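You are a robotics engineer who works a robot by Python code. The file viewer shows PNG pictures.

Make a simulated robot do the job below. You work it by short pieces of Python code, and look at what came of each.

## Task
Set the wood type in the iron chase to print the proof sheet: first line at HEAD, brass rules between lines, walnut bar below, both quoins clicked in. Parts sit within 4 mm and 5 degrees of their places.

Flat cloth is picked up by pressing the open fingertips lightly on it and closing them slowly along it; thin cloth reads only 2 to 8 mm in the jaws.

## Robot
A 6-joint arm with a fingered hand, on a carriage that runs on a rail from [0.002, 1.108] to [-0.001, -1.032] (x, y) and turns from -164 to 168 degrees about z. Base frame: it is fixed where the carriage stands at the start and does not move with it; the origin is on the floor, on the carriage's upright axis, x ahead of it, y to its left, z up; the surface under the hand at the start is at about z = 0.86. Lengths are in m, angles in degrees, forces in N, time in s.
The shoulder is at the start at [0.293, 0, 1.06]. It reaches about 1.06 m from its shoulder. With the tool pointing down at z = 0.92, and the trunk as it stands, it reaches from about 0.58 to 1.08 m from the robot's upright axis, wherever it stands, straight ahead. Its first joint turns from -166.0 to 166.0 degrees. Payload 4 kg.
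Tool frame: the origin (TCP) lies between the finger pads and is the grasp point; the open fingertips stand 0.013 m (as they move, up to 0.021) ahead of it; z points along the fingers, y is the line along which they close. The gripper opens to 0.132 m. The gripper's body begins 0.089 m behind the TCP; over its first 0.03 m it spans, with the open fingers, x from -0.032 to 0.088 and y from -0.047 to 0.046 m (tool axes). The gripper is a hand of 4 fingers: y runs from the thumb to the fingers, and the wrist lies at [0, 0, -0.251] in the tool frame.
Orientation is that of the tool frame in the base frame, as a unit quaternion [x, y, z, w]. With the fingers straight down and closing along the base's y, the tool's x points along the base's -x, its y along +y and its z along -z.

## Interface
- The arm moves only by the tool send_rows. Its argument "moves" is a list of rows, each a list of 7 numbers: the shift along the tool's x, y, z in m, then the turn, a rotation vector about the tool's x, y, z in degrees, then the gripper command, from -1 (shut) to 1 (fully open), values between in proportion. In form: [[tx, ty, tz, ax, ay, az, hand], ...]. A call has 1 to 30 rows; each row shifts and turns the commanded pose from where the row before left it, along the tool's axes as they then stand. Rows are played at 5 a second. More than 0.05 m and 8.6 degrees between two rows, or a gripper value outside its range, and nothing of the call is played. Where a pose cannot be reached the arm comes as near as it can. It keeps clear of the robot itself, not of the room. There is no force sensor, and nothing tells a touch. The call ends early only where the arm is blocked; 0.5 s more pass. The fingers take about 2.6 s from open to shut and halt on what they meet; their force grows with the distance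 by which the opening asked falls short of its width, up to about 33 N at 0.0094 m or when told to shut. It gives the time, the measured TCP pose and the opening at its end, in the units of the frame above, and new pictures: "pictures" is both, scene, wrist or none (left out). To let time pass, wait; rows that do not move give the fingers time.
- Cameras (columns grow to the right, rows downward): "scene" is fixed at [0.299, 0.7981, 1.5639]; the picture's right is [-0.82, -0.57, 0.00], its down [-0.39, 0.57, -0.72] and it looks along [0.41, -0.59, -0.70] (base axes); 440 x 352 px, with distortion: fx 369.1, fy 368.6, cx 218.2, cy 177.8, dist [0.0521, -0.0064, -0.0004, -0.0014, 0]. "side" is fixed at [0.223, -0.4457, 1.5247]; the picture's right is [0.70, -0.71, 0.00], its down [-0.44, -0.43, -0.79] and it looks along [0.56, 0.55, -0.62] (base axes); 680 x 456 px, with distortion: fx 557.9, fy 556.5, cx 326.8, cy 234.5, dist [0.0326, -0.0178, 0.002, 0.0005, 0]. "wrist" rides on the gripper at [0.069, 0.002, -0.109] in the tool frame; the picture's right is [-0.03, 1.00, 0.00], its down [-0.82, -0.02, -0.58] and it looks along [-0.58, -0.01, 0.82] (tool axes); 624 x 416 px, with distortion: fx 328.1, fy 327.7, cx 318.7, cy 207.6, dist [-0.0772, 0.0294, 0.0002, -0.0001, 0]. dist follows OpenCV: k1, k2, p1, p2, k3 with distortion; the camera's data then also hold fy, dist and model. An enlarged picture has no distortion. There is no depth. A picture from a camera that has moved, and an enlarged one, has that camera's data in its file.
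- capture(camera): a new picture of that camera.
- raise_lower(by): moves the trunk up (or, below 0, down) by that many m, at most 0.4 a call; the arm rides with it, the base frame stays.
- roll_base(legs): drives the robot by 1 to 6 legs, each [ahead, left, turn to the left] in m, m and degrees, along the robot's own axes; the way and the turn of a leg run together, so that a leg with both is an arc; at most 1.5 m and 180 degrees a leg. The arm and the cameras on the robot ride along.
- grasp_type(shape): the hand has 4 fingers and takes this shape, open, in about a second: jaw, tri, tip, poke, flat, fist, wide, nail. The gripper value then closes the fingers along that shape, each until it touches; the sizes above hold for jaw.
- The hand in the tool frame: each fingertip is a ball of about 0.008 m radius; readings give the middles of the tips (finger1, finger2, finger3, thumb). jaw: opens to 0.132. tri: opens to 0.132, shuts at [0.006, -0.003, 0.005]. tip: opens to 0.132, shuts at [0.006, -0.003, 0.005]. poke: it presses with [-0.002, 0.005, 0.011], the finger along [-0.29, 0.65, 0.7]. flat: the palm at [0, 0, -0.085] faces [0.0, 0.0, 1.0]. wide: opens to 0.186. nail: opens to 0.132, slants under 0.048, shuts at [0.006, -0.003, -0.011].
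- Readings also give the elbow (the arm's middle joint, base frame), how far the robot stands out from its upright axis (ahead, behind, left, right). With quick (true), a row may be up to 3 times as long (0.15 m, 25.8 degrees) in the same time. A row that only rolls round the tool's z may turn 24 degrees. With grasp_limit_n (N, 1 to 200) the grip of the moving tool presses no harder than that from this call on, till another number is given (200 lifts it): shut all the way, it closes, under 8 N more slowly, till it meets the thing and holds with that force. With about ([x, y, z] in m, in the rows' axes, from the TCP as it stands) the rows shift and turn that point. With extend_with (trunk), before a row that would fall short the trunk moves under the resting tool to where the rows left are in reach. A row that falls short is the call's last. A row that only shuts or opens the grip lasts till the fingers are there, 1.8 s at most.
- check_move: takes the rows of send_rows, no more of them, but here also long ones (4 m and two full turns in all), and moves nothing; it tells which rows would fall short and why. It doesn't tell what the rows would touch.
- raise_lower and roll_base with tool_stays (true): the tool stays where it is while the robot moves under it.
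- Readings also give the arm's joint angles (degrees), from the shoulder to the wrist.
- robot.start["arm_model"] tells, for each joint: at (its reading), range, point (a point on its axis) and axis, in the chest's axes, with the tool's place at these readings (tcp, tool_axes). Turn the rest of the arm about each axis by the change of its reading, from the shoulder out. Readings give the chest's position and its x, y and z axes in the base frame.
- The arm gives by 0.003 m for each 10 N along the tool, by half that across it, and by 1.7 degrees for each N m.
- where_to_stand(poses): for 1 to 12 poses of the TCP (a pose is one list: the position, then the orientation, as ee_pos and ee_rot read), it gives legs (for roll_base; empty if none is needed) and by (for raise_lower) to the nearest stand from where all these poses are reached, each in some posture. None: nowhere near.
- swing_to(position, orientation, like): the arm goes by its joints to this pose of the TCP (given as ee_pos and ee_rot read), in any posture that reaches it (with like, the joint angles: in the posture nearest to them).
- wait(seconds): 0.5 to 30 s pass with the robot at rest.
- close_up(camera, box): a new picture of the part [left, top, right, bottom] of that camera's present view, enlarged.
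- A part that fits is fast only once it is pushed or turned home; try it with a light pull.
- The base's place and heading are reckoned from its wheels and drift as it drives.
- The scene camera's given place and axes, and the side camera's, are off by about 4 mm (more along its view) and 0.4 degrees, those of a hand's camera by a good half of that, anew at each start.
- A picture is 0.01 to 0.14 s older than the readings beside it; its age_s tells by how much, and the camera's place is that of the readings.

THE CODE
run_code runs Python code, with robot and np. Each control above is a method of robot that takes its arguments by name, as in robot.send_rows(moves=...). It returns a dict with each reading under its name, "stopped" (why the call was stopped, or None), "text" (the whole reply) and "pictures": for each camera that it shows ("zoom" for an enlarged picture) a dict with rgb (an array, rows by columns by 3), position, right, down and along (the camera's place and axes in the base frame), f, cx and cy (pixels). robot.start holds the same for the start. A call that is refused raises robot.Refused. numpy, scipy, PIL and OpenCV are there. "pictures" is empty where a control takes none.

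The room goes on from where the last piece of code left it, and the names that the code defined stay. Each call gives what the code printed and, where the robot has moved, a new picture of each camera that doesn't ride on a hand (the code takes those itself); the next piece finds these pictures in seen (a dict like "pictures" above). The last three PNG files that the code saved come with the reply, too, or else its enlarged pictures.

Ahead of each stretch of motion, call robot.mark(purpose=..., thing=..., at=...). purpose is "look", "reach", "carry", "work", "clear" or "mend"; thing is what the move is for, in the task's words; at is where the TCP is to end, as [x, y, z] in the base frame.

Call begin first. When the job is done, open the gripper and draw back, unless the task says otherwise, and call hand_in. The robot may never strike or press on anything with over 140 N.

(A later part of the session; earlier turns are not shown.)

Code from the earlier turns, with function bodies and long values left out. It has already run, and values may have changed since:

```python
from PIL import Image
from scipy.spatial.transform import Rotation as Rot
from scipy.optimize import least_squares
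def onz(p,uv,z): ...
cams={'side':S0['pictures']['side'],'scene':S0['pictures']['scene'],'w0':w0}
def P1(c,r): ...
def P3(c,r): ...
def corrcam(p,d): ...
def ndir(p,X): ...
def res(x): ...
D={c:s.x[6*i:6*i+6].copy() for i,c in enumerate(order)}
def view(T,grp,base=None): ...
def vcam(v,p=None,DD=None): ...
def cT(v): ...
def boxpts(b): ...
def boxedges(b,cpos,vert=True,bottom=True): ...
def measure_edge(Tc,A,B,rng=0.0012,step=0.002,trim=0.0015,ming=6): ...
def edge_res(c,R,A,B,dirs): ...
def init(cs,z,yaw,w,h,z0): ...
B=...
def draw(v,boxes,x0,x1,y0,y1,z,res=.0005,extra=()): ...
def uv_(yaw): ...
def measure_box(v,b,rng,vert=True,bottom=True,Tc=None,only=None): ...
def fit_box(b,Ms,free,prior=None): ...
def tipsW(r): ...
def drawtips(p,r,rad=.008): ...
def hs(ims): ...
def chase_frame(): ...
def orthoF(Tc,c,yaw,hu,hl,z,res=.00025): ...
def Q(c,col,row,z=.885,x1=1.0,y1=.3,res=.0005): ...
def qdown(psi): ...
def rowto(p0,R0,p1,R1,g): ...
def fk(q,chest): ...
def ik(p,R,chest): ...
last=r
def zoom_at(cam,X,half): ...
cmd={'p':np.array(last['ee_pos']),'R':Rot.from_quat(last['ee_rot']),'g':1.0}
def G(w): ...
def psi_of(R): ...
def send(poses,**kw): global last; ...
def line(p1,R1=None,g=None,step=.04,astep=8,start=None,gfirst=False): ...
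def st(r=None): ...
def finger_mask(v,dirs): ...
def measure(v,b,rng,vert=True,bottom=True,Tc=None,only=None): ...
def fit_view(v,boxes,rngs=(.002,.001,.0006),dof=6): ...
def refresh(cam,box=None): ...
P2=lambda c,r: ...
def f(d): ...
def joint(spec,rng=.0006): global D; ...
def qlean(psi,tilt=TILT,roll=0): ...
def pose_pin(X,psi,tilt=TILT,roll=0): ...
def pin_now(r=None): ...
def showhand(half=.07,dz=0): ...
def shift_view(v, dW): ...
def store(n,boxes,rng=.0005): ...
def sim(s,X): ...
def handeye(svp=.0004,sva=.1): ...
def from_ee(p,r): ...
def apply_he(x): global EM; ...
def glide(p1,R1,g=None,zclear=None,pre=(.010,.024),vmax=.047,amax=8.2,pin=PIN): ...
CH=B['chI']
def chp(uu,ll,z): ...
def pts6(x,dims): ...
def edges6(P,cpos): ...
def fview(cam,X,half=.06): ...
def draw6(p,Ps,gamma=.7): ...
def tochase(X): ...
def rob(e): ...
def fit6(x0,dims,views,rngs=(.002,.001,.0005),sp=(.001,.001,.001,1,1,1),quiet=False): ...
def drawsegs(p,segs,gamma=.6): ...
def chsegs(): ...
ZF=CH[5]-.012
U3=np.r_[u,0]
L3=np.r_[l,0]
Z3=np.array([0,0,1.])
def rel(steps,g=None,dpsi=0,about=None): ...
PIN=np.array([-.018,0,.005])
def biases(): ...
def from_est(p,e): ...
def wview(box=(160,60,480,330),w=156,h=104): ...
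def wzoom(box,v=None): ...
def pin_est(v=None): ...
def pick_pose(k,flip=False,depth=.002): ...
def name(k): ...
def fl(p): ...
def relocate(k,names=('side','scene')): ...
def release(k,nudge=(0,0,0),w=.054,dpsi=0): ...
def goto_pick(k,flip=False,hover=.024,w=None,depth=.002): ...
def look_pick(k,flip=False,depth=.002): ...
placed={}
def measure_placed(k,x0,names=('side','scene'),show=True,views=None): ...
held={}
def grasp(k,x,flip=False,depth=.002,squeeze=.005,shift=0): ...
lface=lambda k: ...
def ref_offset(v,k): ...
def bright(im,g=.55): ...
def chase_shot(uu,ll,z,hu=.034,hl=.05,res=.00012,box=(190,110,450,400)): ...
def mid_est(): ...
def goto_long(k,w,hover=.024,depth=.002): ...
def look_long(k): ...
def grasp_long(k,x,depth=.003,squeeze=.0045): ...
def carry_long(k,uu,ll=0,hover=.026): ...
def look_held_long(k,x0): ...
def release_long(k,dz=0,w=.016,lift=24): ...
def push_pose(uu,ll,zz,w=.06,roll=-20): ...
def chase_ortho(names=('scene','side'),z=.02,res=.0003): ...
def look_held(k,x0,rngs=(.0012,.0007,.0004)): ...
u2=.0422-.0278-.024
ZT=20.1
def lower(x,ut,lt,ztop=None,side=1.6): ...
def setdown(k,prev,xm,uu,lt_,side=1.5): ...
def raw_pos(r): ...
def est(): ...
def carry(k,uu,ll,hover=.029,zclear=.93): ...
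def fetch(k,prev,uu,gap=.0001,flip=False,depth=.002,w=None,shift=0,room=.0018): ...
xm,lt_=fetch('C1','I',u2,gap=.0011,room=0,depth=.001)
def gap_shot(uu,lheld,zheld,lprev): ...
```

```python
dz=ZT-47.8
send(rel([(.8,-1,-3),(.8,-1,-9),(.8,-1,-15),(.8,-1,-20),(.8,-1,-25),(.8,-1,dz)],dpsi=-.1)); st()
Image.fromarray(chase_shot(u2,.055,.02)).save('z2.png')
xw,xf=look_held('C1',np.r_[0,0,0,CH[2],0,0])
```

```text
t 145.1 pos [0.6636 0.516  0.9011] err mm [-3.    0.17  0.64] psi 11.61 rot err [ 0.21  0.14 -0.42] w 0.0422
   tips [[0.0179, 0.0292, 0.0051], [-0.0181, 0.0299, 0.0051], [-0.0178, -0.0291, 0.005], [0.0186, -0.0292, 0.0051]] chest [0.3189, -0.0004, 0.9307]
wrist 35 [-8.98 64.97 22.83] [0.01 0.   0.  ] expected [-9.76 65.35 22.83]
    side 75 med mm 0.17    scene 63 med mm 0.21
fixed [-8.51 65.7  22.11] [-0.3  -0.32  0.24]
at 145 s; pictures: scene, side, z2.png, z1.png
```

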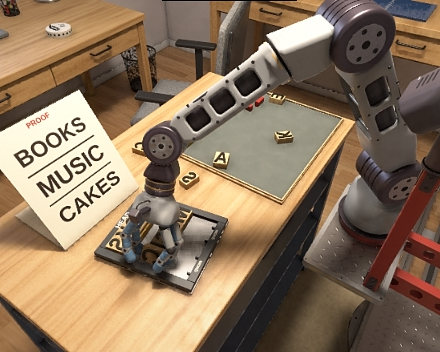

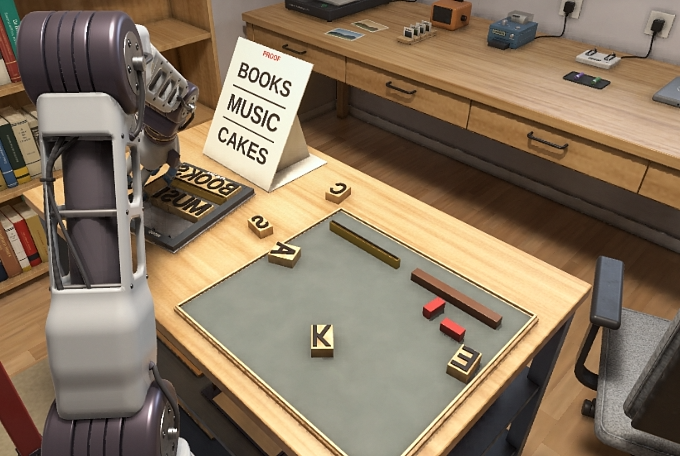

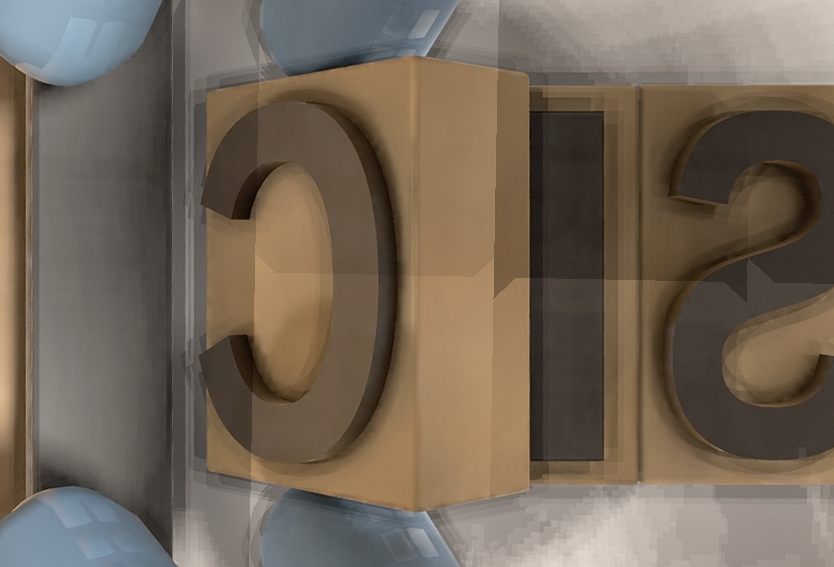

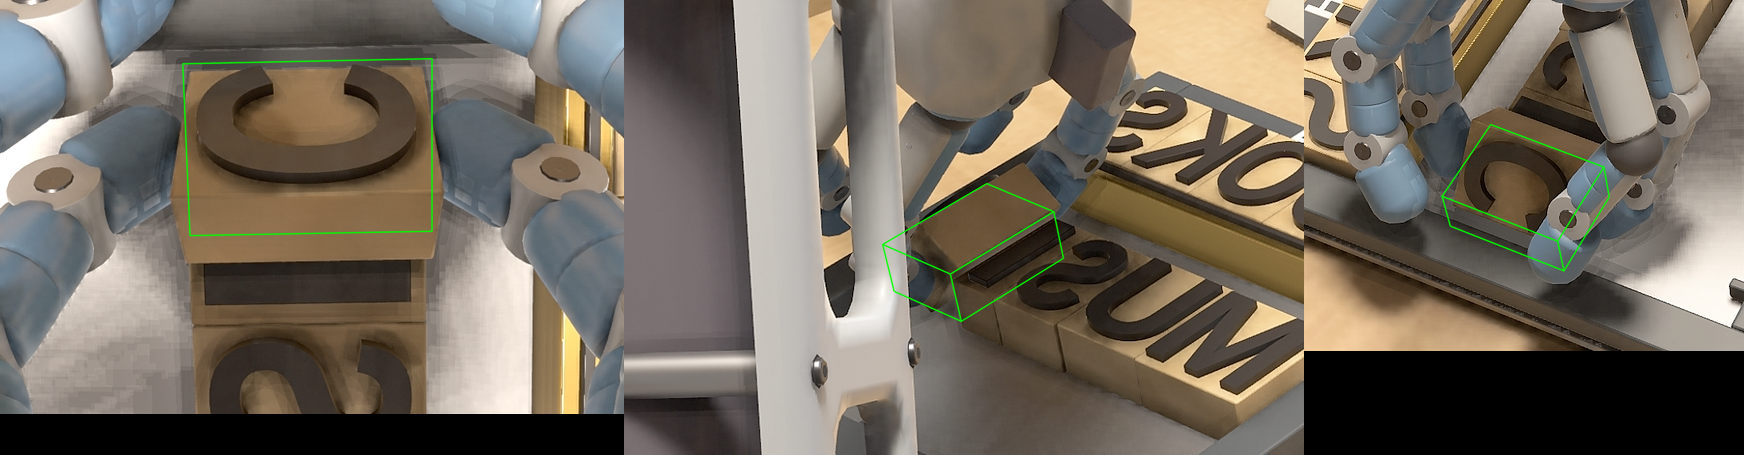

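```python
dims=(B['C1'][3],.0479,.0196)
vs=[wview((190,130,450,330)),fview('side',pin_est()),fview('scene',pin_est())]
cam=vcam(vs[0]); print(tochase(cam['position'])*1e3)
# corners read off the ortho picture (z=20 plane, centre u2,l=55, 0.12 mm/px)
def Pq(c_,r_): return chp(u2+.034-r_*.00012,.105-c_*.00012,ZF+.02)
obsC={0:Pq(208,90),1:Pq(208,472),2:Pq(420,511),3:Pq(415,56),6:Pq(528,491),7:Pq(528,74)}
def f(x):
    P=pts6(x,dims); return np.concatenate([ndir(cam,P[i])-ndir(cam,X) for i,X in obsC.items()])
s=least_squares(f,np.r_[chp(u2,.068,ZF+.024),CH[2],-40,0],x_scale=[.001]*3+[1]*3); xt=s.x; print(s.fun*140)
xt=fit6(xt,dims,vs,rngs=(.001,.0005)); print(tochase(xt)*1e3,xt[3:]-[CH[2],0,0])
print(np.array([tochase(p_)*1e3 for p_ in pts6(xt,dims)]),'pin',tochase(pin_est())*1e3)
Image.fromarray(hs([draw6(p_,[pts6(xt,dims)]) for p_ in (wzoom((200,150,440,330)),cT(vs[1])[0],cT(vs[2])[0])])).save('z1.png')
print('table far-left edge',onz(corrcam(cams['scene'],D['scene']),(0,298),.859),onz(corrcam(cams['scene'],D['scene']),(62,351),.859))
```

```text
[ -7.3282  86.4234 165.123 ]
[-0.3142 -0.1406  0.2112 -0.0377 -0.1088 -0.1895  0.083   0.1987  0.0758
  0.1595  0.0495 -0.003 ]
    wrist 102 med mm 0.05    side 72 med mm 0.14    scene 75 med mm 0.26
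[-9.3295 69.5141 25.83  ] [  0.1259 -51.9413  -0.0379]
[[ 14.6064  79.9967  12.5242]
 [-33.2935  79.8914  12.4925]
 [-33.2653  59.0315  39.1357]
 [ 14.6346  59.1367  39.1674]
 [ 14.6483  64.5641   0.4414]
 [-33.2516  64.4588   0.4097]
 [-33.2234  43.5989  27.053 ]
 [ 14.6765  43.7041  27.0846]] pin [-9.8712 62.8716 22.0616]
table far-left edge [0.8681 0.7374 0.859 ] [0.681  0.7372 0.859 ]
at 145 s; pictures: z1.png
```

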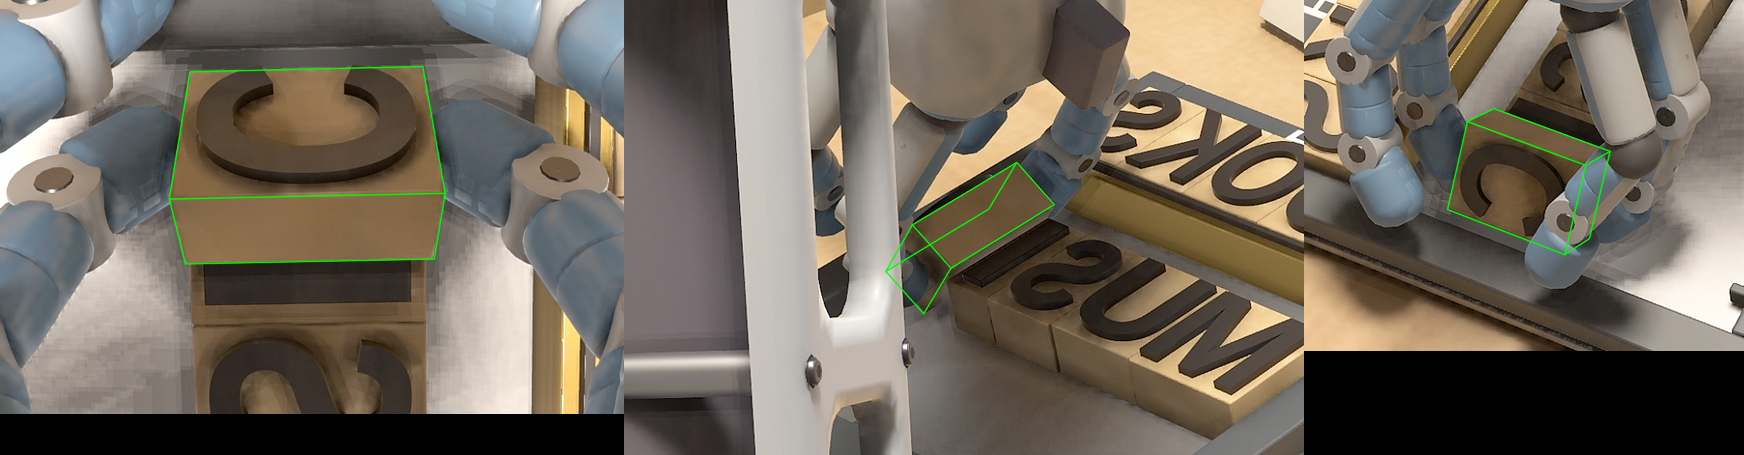

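```python
Re=Rot.from_quat(est()['ee_rot']); Ploc=Re.inv().apply(pts6(xt,dims)-pin_est())
R=qlean(CH[2],45); Pw=R.apply(Ploc); low=Pw[4:6].mean(0); print('edge from pin',low@U3,low@L3,low[2])
ZTAB=B['S3'][6]; print(ZTAB-ZF)
pin_t=chp(u2,.148,ZTAB+.0012)-low
bp,br=biases(); p=pin_t-R.apply(PIN)-bp; Rc=Rot.from_rotvec(-br)*R
robot.mark(purpose='mend',thing='wood type C',at=fl(p))
P_=rel([(0,0,6),(0,2,14),(0,4,26)])
a0=P_[-1][0]+cmd['R'].apply(PIN); a1=p+Rc.apply(PIN); rv=(Rc*cmd['R'].inv()).as_rotvec()
for s_,zz in ((.25,a0[2]+.004),(.6,a0[2]+.003),(.9,a0[2]-.006),(1,a1[2]+.012),(1,a1[2]+.004),(1,a1[2])):
    Ri=Rot.from_rotvec(rv*s_)*cmd['R']; X=a0+(a1-a0)*s_; X[2]=zz; P_.append((X-Ri.apply(PIN),Ri,cmd['g']))
send(P_); st()
Pn=pin_est()+Rot.from_quat(est()['ee_rot']).apply(Ploc); print(np.array([tochase(q)*1e3 for q in Pn]))
Image.fromarray(hs([draw6(p_,[Pn]) for p_ in (wzoom((200,150,440,330)),zoom_at('scene',pin_est(),.06))])).save('z1.png')
```

```text
edge from pin 0.0005578166517676493 0.007869880080013183 -0.020220936149152748
-0.0063333051930665185
t 147.4 pos [0.6483 0.5875 0.8965] err mm [-3.09  0.1  -1.89] psi 11.52 rot err [ 0.47  0.11 -0.09] w 0.0422
   tips [[0.0179, 0.0292, 0.0051], [-0.0182, 0.0299, 0.0048], [-0.0178, -0.0291, 0.005], [0.0186, -0.0292, 0.0051]] chest [0.319, -0.0004, 0.9307]
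[[ 13.8874 159.9401  10.853 ]
 [-34.0125 159.8694  10.9314]
 [-33.9398 132.1426  30.3279]
 [ 13.9601 132.2134  30.2495]
 [ 13.8777 148.705   -5.2073]
 [-34.0222 148.6342  -5.1289]
 [-33.9495 120.9075  14.2676]
 [ 13.9504 120.9783  14.1892]]
at 147 s; pictures: scene, side, z1.png
```

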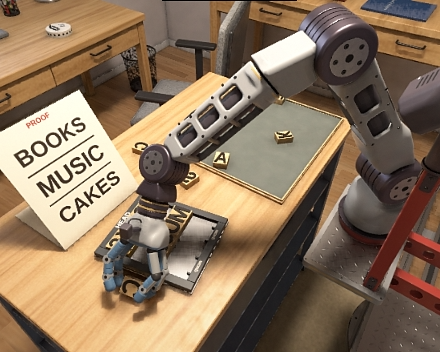

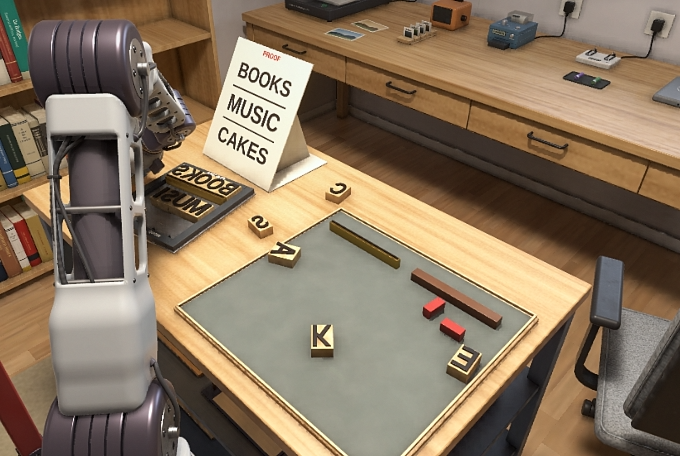

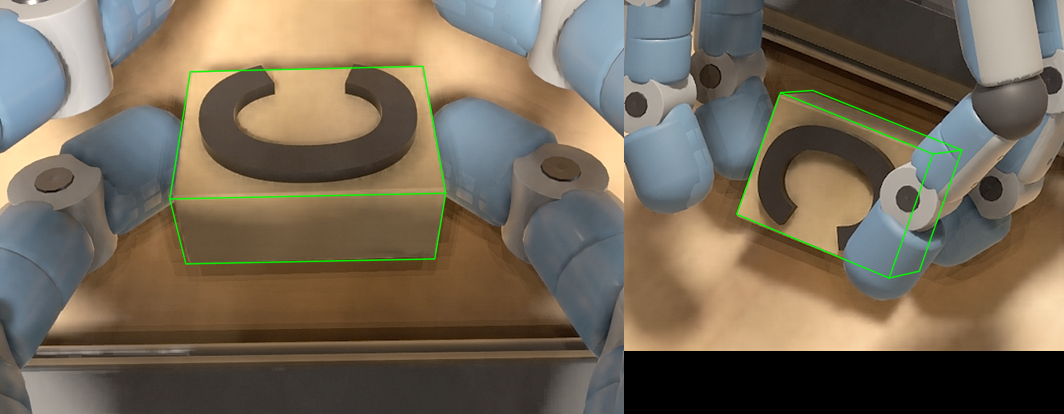

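```python
g=G(.054); bp,br=biases()
Cc=chp(-.010,.1318,ZTAB+.0196)
p,R=pose_pin(Cc-L3*.002+Z3*.001-bp,CH[2]); R=Rot.from_rotvec(-br)*R
robot.mark(purpose='mend',thing='wood type C',at=fl(p))
P_=rel([(0,0,-.7),(0,0,-.7,g),(0,0,-.7,g),(0,0,-.7,g)])
a0=P_[-1][0]+cmd['R'].apply(PIN); a1=p+R.apply(PIN); rv=(R*cmd['R'].inv()).as_rotvec()
for s_ in (.33,.67,1):
    Ri=Rot.from_rotvec(rv*s_)*cmd['R']; P_.append((a0+(a1-a0)*s_-Ri.apply(PIN),Ri,g))
send(P_); st()
B['C1'][[0,1,2,5,6]]=[Cc[0],Cc[1],CH[2],Cc[2],ZTAB]
xp=look_pick('C1'); print(tochase(xp)*1e3,tochase(pin_est())*1e3)
Image.fromarray(draw6(zoom_at('scene',pin_est(),.08),[pts6(xp,dims)])).save('z2.png')
```

```text
t 149.7 pos [0.6512 0.5826 0.8938] err mm [-1.74  1.12 -0.33] psi 11.58 rot err [ 0.35  0.22 -0.36] w 0.0535
   tips [[0.0182, 0.0342, 0.0045], [-0.0182, 0.0349, 0.0044], [-0.0178, -0.0343, 0.0055], [0.0172, -0.0358, 0.0049]] chest [0.319, -0.0004, 0.9307]
    wrist 63 med mm 0.09
seen minus model mm [0.19 0.88 0.56] yaw -0.23
[ -9.6423 132.6209  13.8233] [ -9.4517 130.5642  15.2374]
at 150 s; pictures: scene, side, z1.png, z2.png
```

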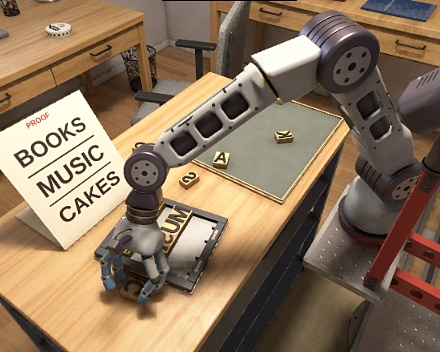

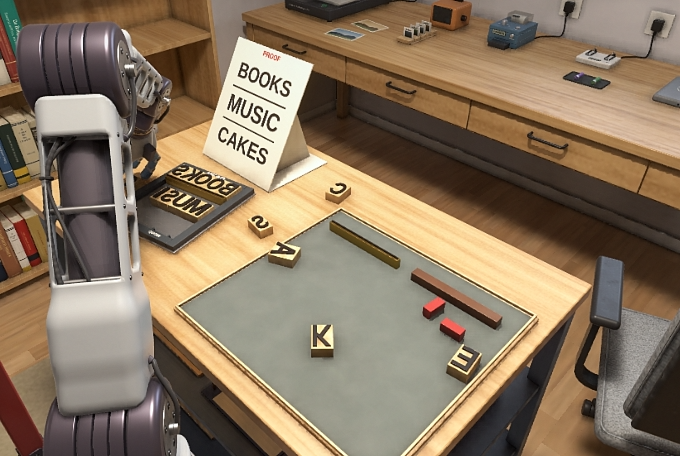

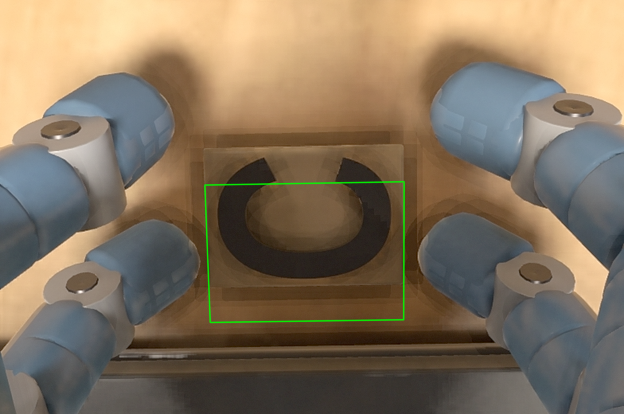

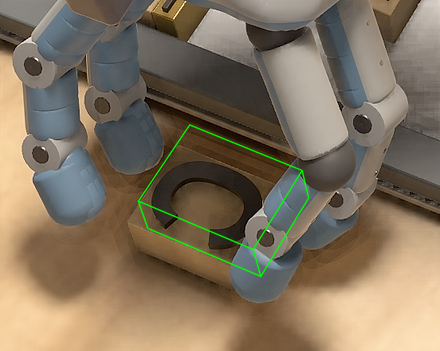

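```python
B['C1'][:2]=chp(-.0096,.1414,0)[:2]
xp=look_pick('C1'); print(tochase(xp)*1e3)
assert np.linalg.norm(xp[:2]-B['C1'][:2])<.0015
Image.open('z1.png').save('z3.png')
d=xp[:3]-Z3*.002-L3*.002; d[2]=B['C1'][5]-.002; d=d-pin_est(); print(d*1e3)
gc=G(.0429); dd=(d@U3*1e3,d@L3*1e3,d[2]*1e3)
robot.mark(purpose='mend',thing='wood type C',at=fl(cmd['p']+d))
send(rel([(dd[0]*.5,dd[1]*.6,dd[2]*.5),dd,dd,(*dd,gc),(*dd,gc)],dpsi=xp[3]-psi_of(Rot.from_quat(est()['ee_rot'])))); st()
Re=Rot.from_quat(est()['ee_rot']); held.update(k='C1',flip=False,off=Re.inv().apply(xp[:3]-pin_est()))
bp,br=biases(); R=qlean(CH[2]); top=chp(u2,.0474+.0169+.004,ZF+.0198+.027); p=top-R.apply(held['off']+PIN)-bp; R=Rot.from_rotvec(-br)*R
robot.mark(purpose='mend',thing='wood type C',at=fl(p-[0,0,.027]))
send(glide(p,R,zclear=.912,pre=(.010,.024))); st()
xw,xf=look_held('C1',np.r_[top,CH[2],0,0])
gap_shot(u2,.066,tochase(xw)[2],.03)
```

```text
wrist 94 med mm 0.02
seen minus model mm [-0.01  0.01  0.79] yaw -0.02
[ -9.6092 141.4162  14.0579]
[-1.8939  8.6485 -3.9707]
t 151.6 pos [0.6483 0.5903 0.8878] err mm [-2.79  0.16 -2.36] psi 11.08 rot err [ 0.24  0.1  -0.04] w 0.0437
   tips [[0.0178, 0.0286, 0.0045], [-0.0174, 0.0307, 0.0061], [-0.0173, -0.0309, 0.0048], [0.0178, -0.0294, 0.0051]] chest [0.319, -0.0004, 0.9307]
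t 152.9 pos [0.6622 0.5173 0.9226] err mm [-3.05 -1.07 -0.06] psi 11.07 rot err [0.13 0.38 0.02] w 0.0437
   tips [[0.0178, 0.0286, 0.0045], [-0.0184, 0.0303, 0.0047], [-0.0179, -0.0305, 0.0051], [0.0178, -0.0294, 0.0051]] chest [0.319, -0.0003, 0.9307]
wrist 71 [-10.19  67.64  47.75] [ 0.07 -0.17 -0.01] expected [-9.98 67.7  47.8 ]
    side 99 med mm 0.24    scene 78 med mm 0.12
fixed [-10.82  67.39  46.2 ] [ 0.34 -0.43  0.01]
cam [ -7.7647  88.6966 186.7073] panel left edges 91.0 105 60.0 zheld 0.047747576314993045
at 153 s; pictures: scene, side, z3.png, z1.png, z2.png
```

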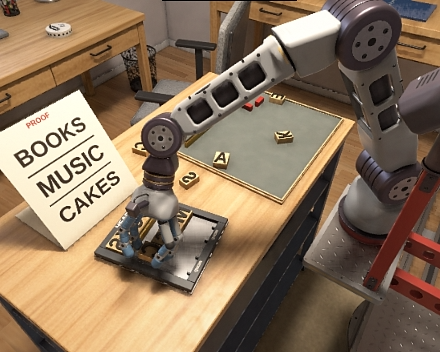

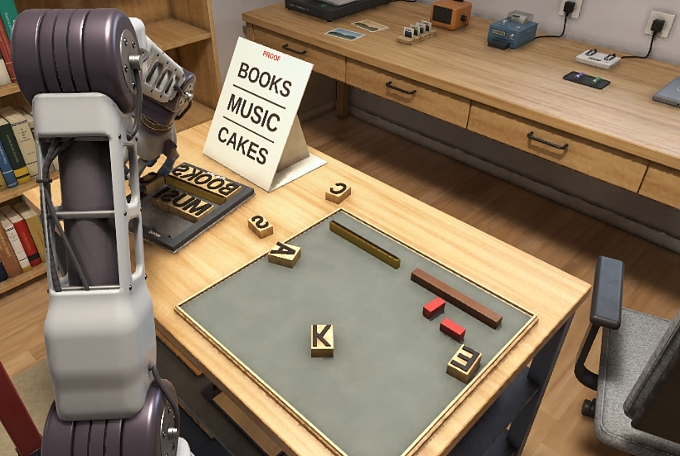

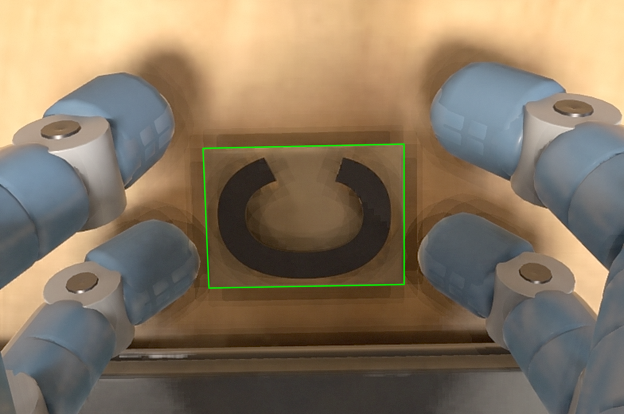

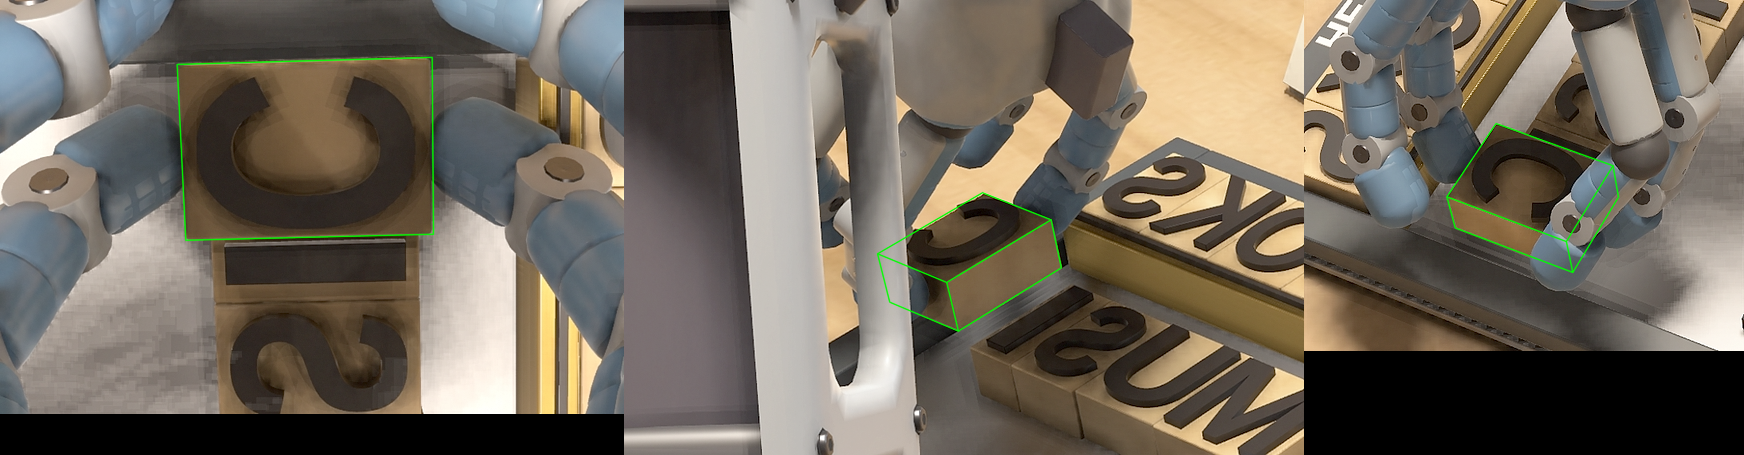

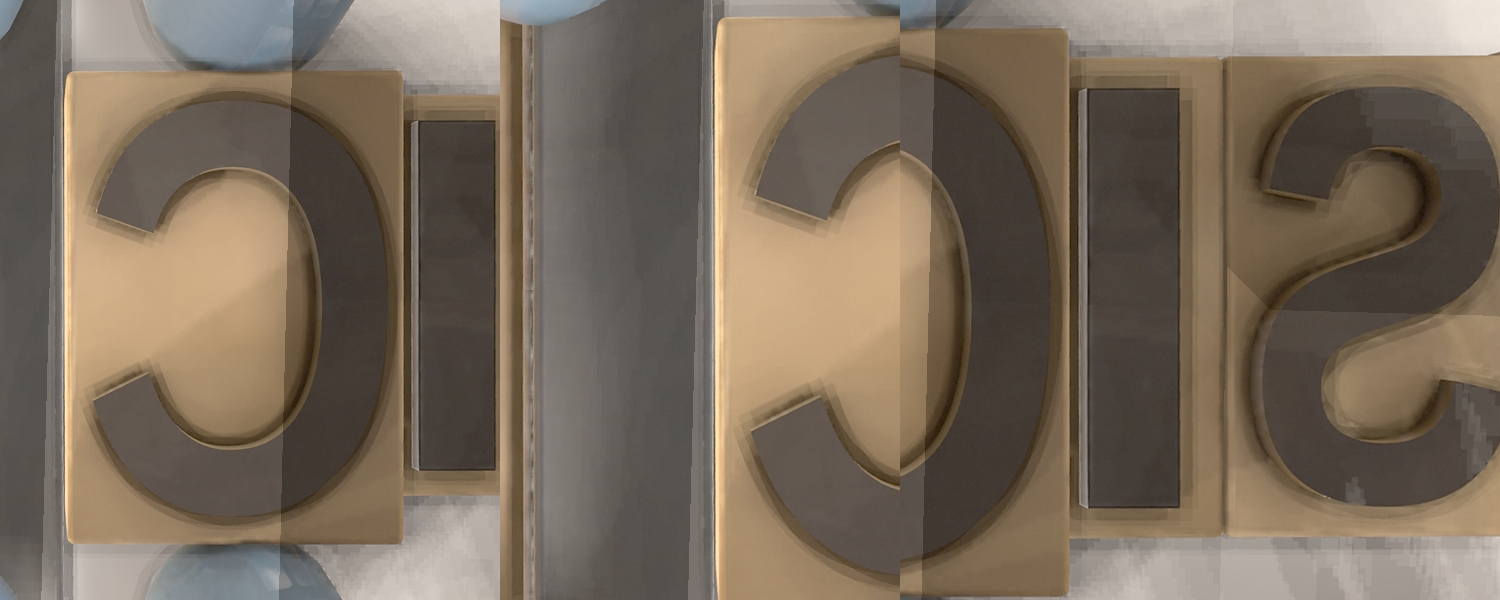

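```python
held['off']=held['off']+Rot.from_quat(est()['ee_rot']).inv().apply(Z3*-.0018)
send(rel([(.5,-.3,-4),(.5,-.5,-8),(.5,-.6,-10.5)])); st()
gap_shot(u2,.066,.0353,.03)
xw,xf=look_held('C1',np.r_[0,0,0,CH[2],0,0])
```

```text
t 154.1 pos [0.664  0.5182 0.9111] err mm [-1.85  0.32 -1.06] psi 10.99 rot err [0.12 0.21 0.11] w 0.0432
   tips [[0.0178, 0.0286, 0.0045], [-0.0184, 0.0303, 0.0047], [-0.0179, -0.0305, 0.0051], [0.0178, -0.0294, 0.0051]] chest [0.319, -0.0004, 0.9307]
cam [ -6.8183  88.7618 175.6821] panel left edges 91.0 105 60.0 zheld 0.0353
wrist 41 [-9.27 67.46 35.41] [ 0.03 -0.63 -0.01] expected [-9.14 67.62 35.  ]
    side 79 med mm 0.15    scene 75 med mm 0.11
fixed [-9.46 66.63 35.21] [ 0.14 -1.16  0.32]
at 154 s; pictures: scene, side, z2.png, z1.png
```

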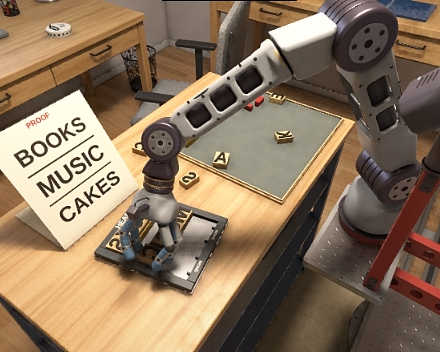

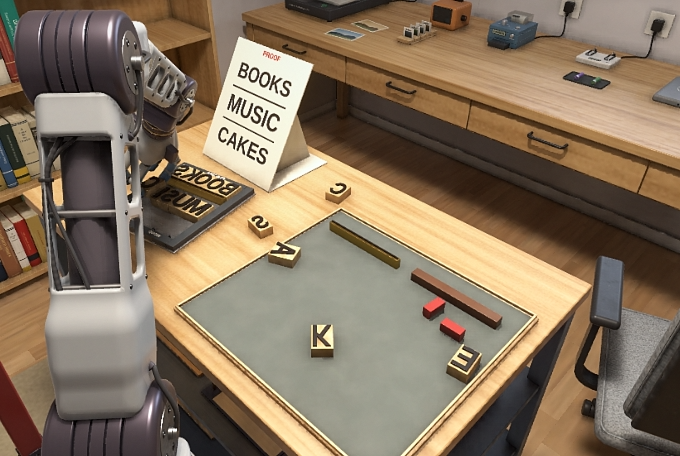

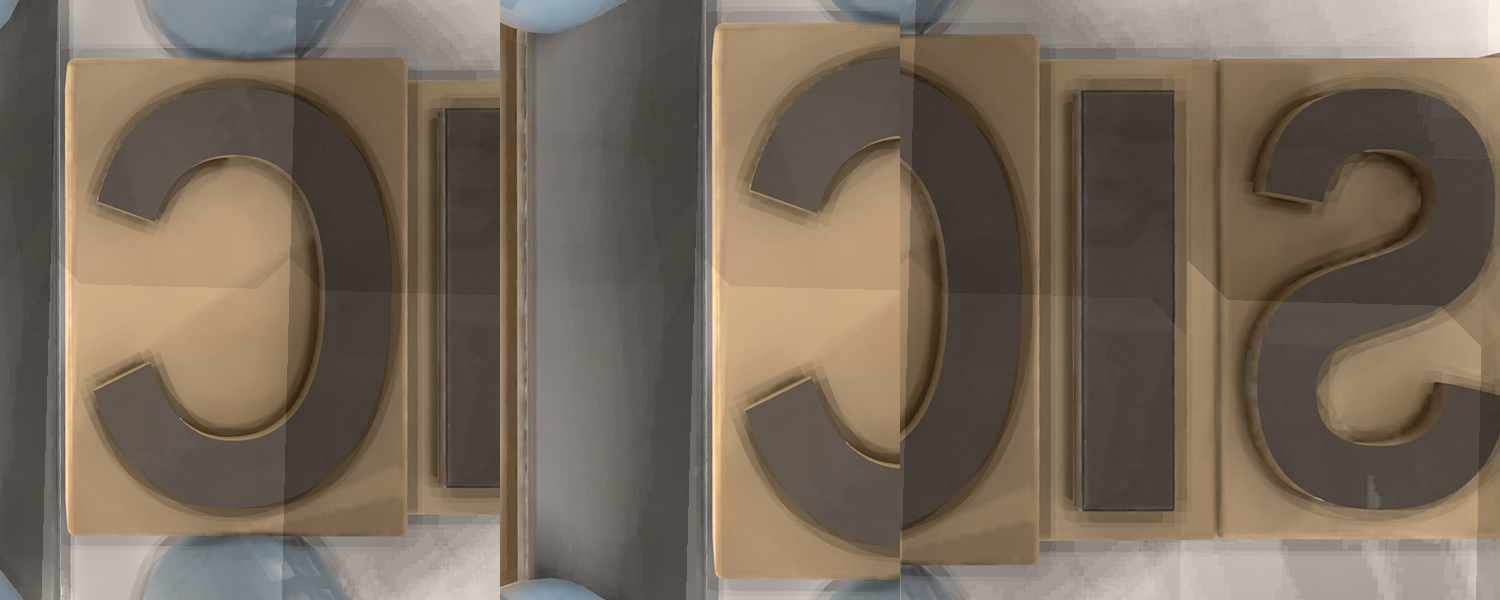

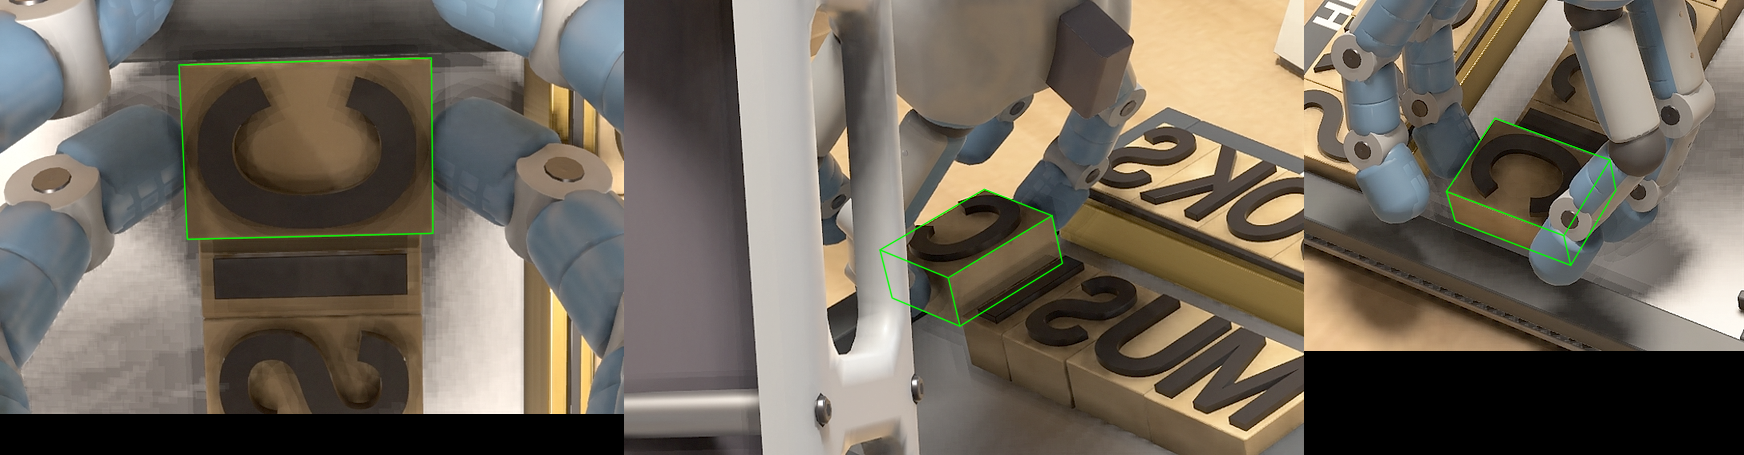

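```python
send(rel([(0,-1.5,0),(0,-1.5,-2),(0,-1.5,-6),(0,-1.4,-10),(0,-1.3,-13.5),(0,-1.3,-15)])); st()
Image.fromarray(chase_shot(u2,.055,.02)).save('z2.png')
xw,xf=look_held('C1',np.r_[0,0,0,CH[2],0,0])
```

```text
t 155.5 pos [0.6642 0.5156 0.8962] err mm [-1.91 -1.   -0.96] psi 10.99 rot err [0.12 0.21 0.11] w 0.0436
   tips [[0.0178, 0.0286, 0.0045], [-0.0184, 0.0303, 0.0047], [-0.0179, -0.0305, 0.0051], [0.0178, -0.0294, 0.0051]] chest [0.319, -0.0004, 0.9307]
wrist 51 [-9.69 65.66 20.85] [-0.51 -0.33 -0.11] expected [-9.17 66.04 20.49]
    side 80 med mm 0.14    scene 78 med mm 0.14
fixed [-9.7  65.54 20.66] [-0.17 -0.76  0.11]
at 156 s; pictures: scene, side, z2.png, z1.png
```

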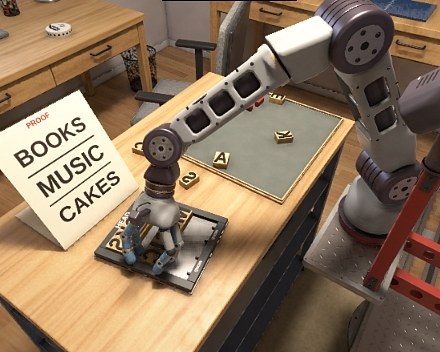

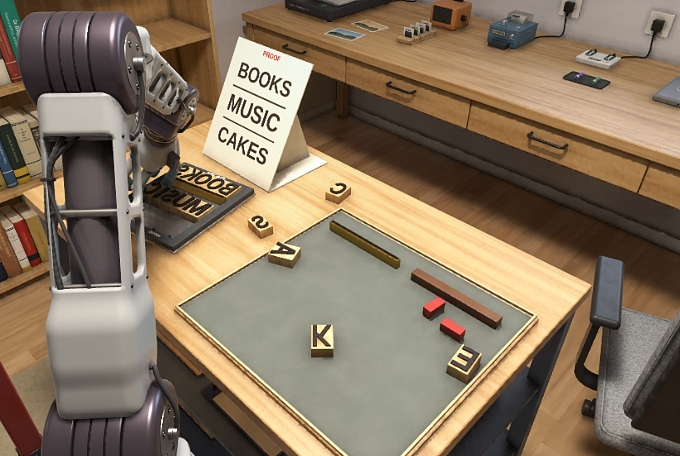

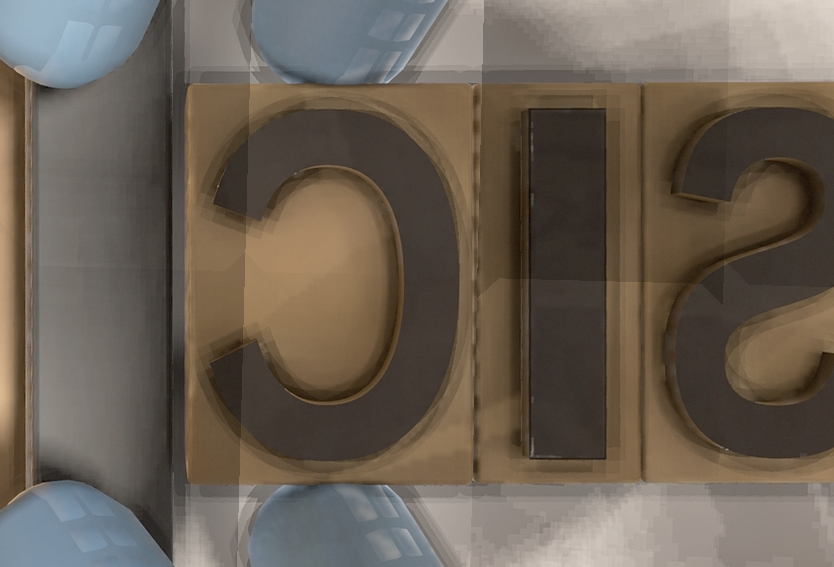

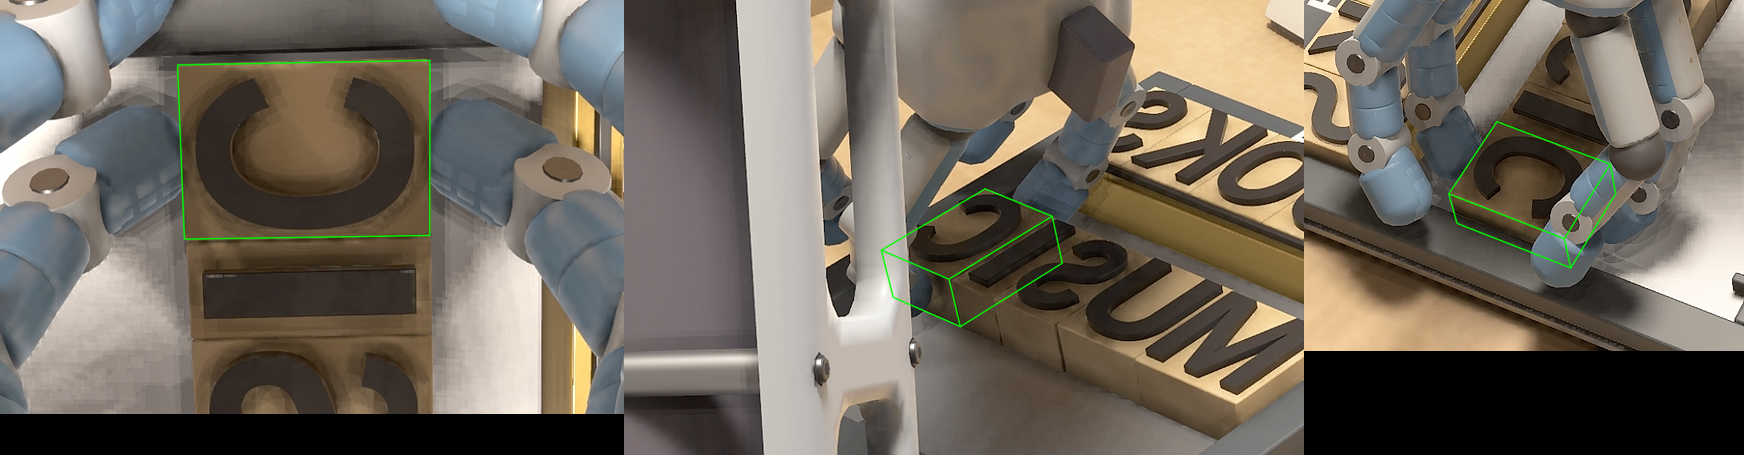

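```python
placed['C1']=np.r_[chp(-.0097,.0655,ZF+.0201),CH[2],0,0]
release('C1')
goto_long('r2',.018)
xp,xpf=look_long('r2')
Image.fromarray(chase_ortho(('scene',))).save('z2.png')
```

```text
t 159.9 pos [0.8463 0.0767 0.9125] err mm [-2.06  0.7  -3.67] psi 0.49 rot err [ 0.1   0.38 -0.43] w 0.0177
   tips [[0.0184, 0.0166, 0.0047], [-0.0179, 0.0162, 0.0056], [-0.0184, -0.0166, 0.0052], [0.0177, -0.016, 0.0053]] chest [0.319, -0.0004, 0.9307]
    wrist 197 med mm 0.11
seen minus model mm [0.2  0.44 0.6 ] yaw -0.18
    side 234 med mm 0.15    scene 216 med mm 0.04
fixed minus model mm [ 0.02 -0.12 -0.  ] yaw -0.04
at 160 s; pictures: scene, side, z1.png, z2.png
```

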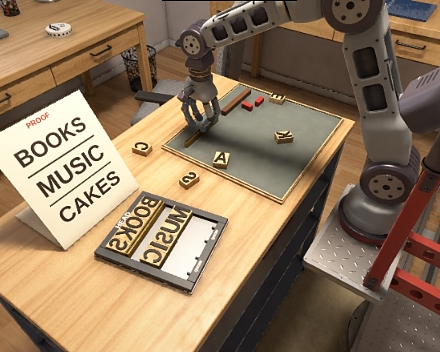

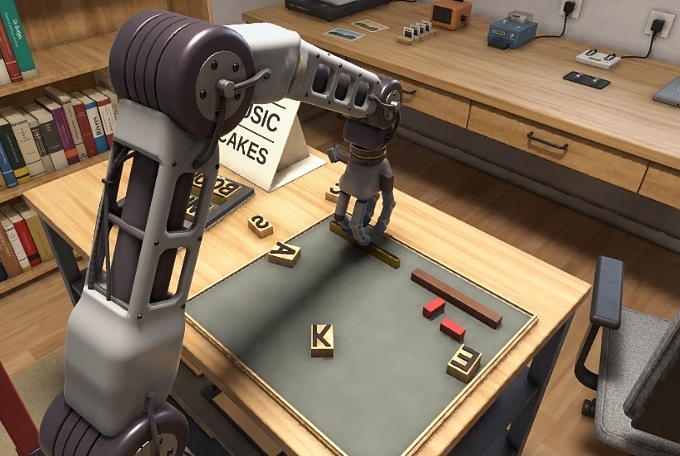

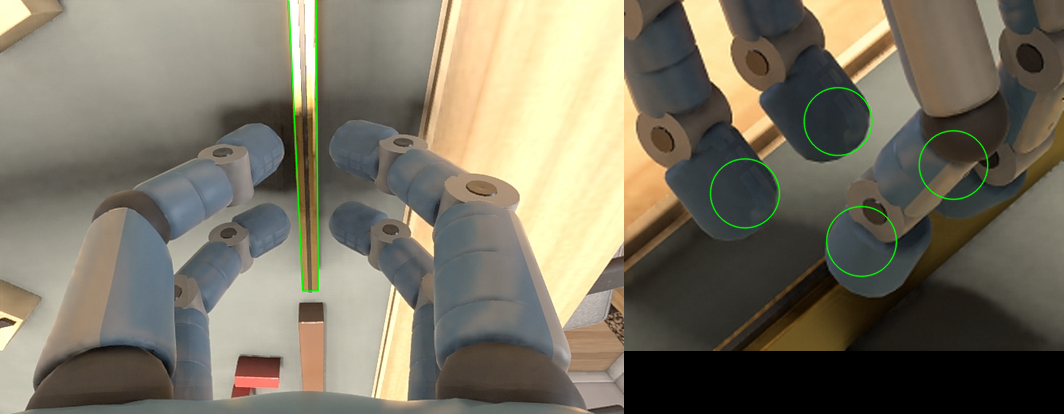

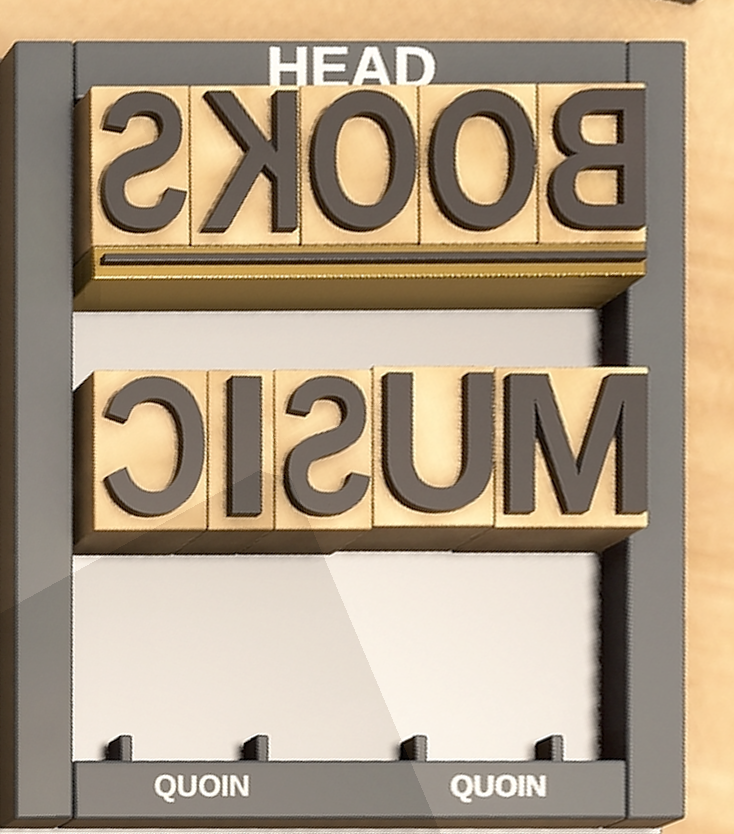

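```python
xg=xp.copy(); xg[1]=(xp[1]+xpf[1])/2
grasp_long('r2',xg,depth=.0015)
assert .004<last['grip_width']<.012
ur2=-.0683
x0=carry_long('r2',ur2,hover=.022)
x0[:3]=mid_est()+Rot.from_quat(est()['ee_rot']).apply(held['off'])
xf,xw=look_held_long('r2',x0); print(tochase(mid_est())*1e3)
```

```text
move mm [ -0.25  -0.57 -22.27] dpsi -0.37
t 162.6 pos [0.8479 0.0768 0.8923] err mm [-0.2   1.37 -1.6 ] psi 0.0 rot err [-0.14  0.14 -0.31] w 0.0099
   tips [[0.018, 0.0104, 0.0037], [-0.0181, 0.0099, 0.0025], [-0.0181, -0.0103, 0.0036], [0.018, -0.01, 0.0037]] chest [0.319, -0.0004, 0.9307]
t 166.4 pos [0.6216 0.4275 0.9116] err mm [-3.4 -1.6 -1.1] psi 11.03 rot err [-0.07 -0.07 -0.05] w 0.0099
   tips [[0.018, 0.0104, 0.0037], [-0.0181, 0.0099, 0.0025], [-0.0181, -0.0103, 0.0036], [0.018, -0.01, 0.0037]] chest [0.3191, -0.0003, 0.9306]
    side 187 med mm 0.1    scene 127 med mm 0.26
fixed [-68.27  -0.7   40.1 ] [ 0.58 -0.25 -0.49]
    wrist 125 med mm 0.14
wrist [-68.16  -0.2   40.04] [ 0.45 -0.29 -0.49]
[-68.157   -0.9315  41.1313]
at 166 s; pictures: scene, side, z1.png, z2.png
```

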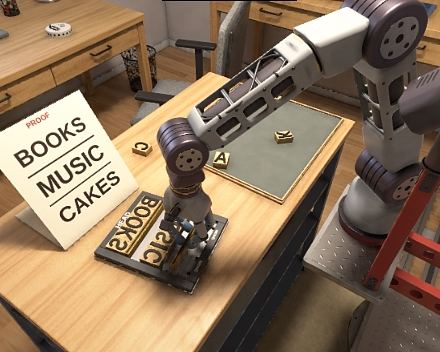

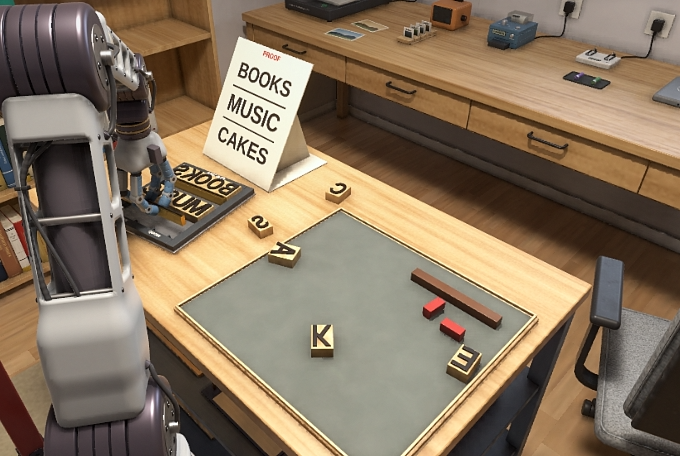

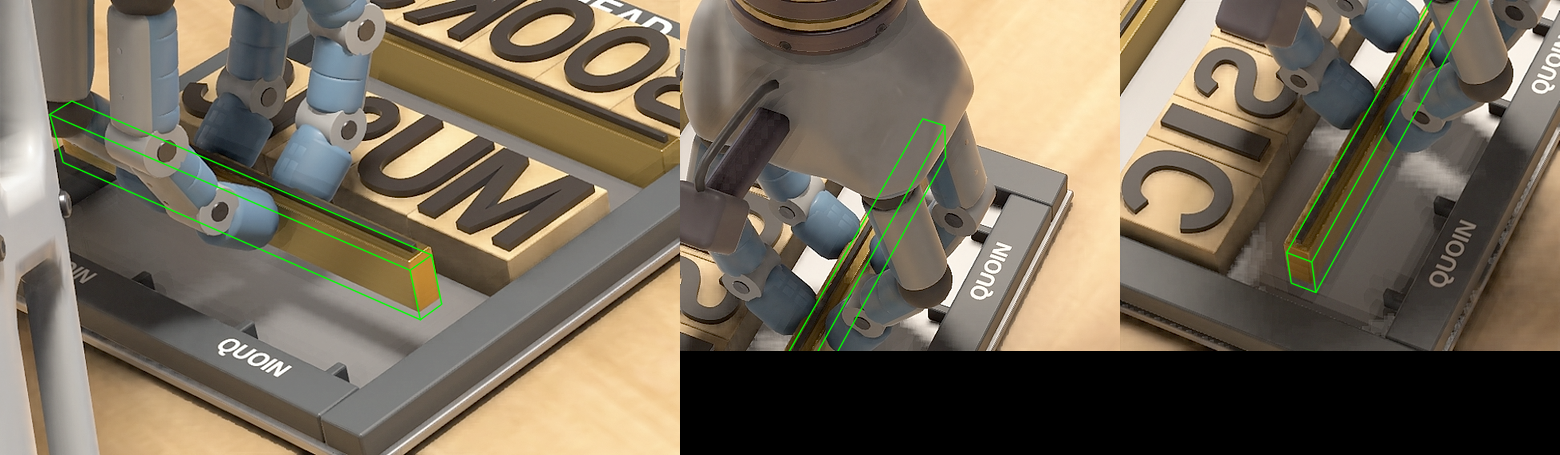

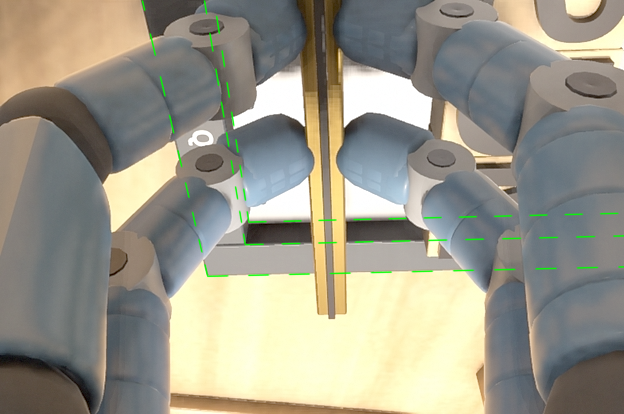

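```python
for z0 in (.042,.043):
    x0=np.r_[chp(-.068,-.0005,ZF+z0),CH[2],0,0]
    xf,xw=look_held_long('r2',x0)
```

```text
side 262 med mm 0.1    scene 165 med mm 0.09
fixed [-67.7   -1.4   43.87] [-0.01 -0.31  1.15]
    wrist 130 med mm 0.11
wrist [-67.94   0.64  45.3 ] [ 0.12 -0.23  1.15]
    side 262 med mm 0.09    scene 165 med mm 0.09
fixed [-67.72  -1.38  43.92] [ 0.01 -0.26  1.15]
    wrist 130 med mm 0.1
wrist [-67.95   0.59  45.32] [ 0.12 -0.19  1.14]
at 166 s; pictures: z1.png, z2.png
```

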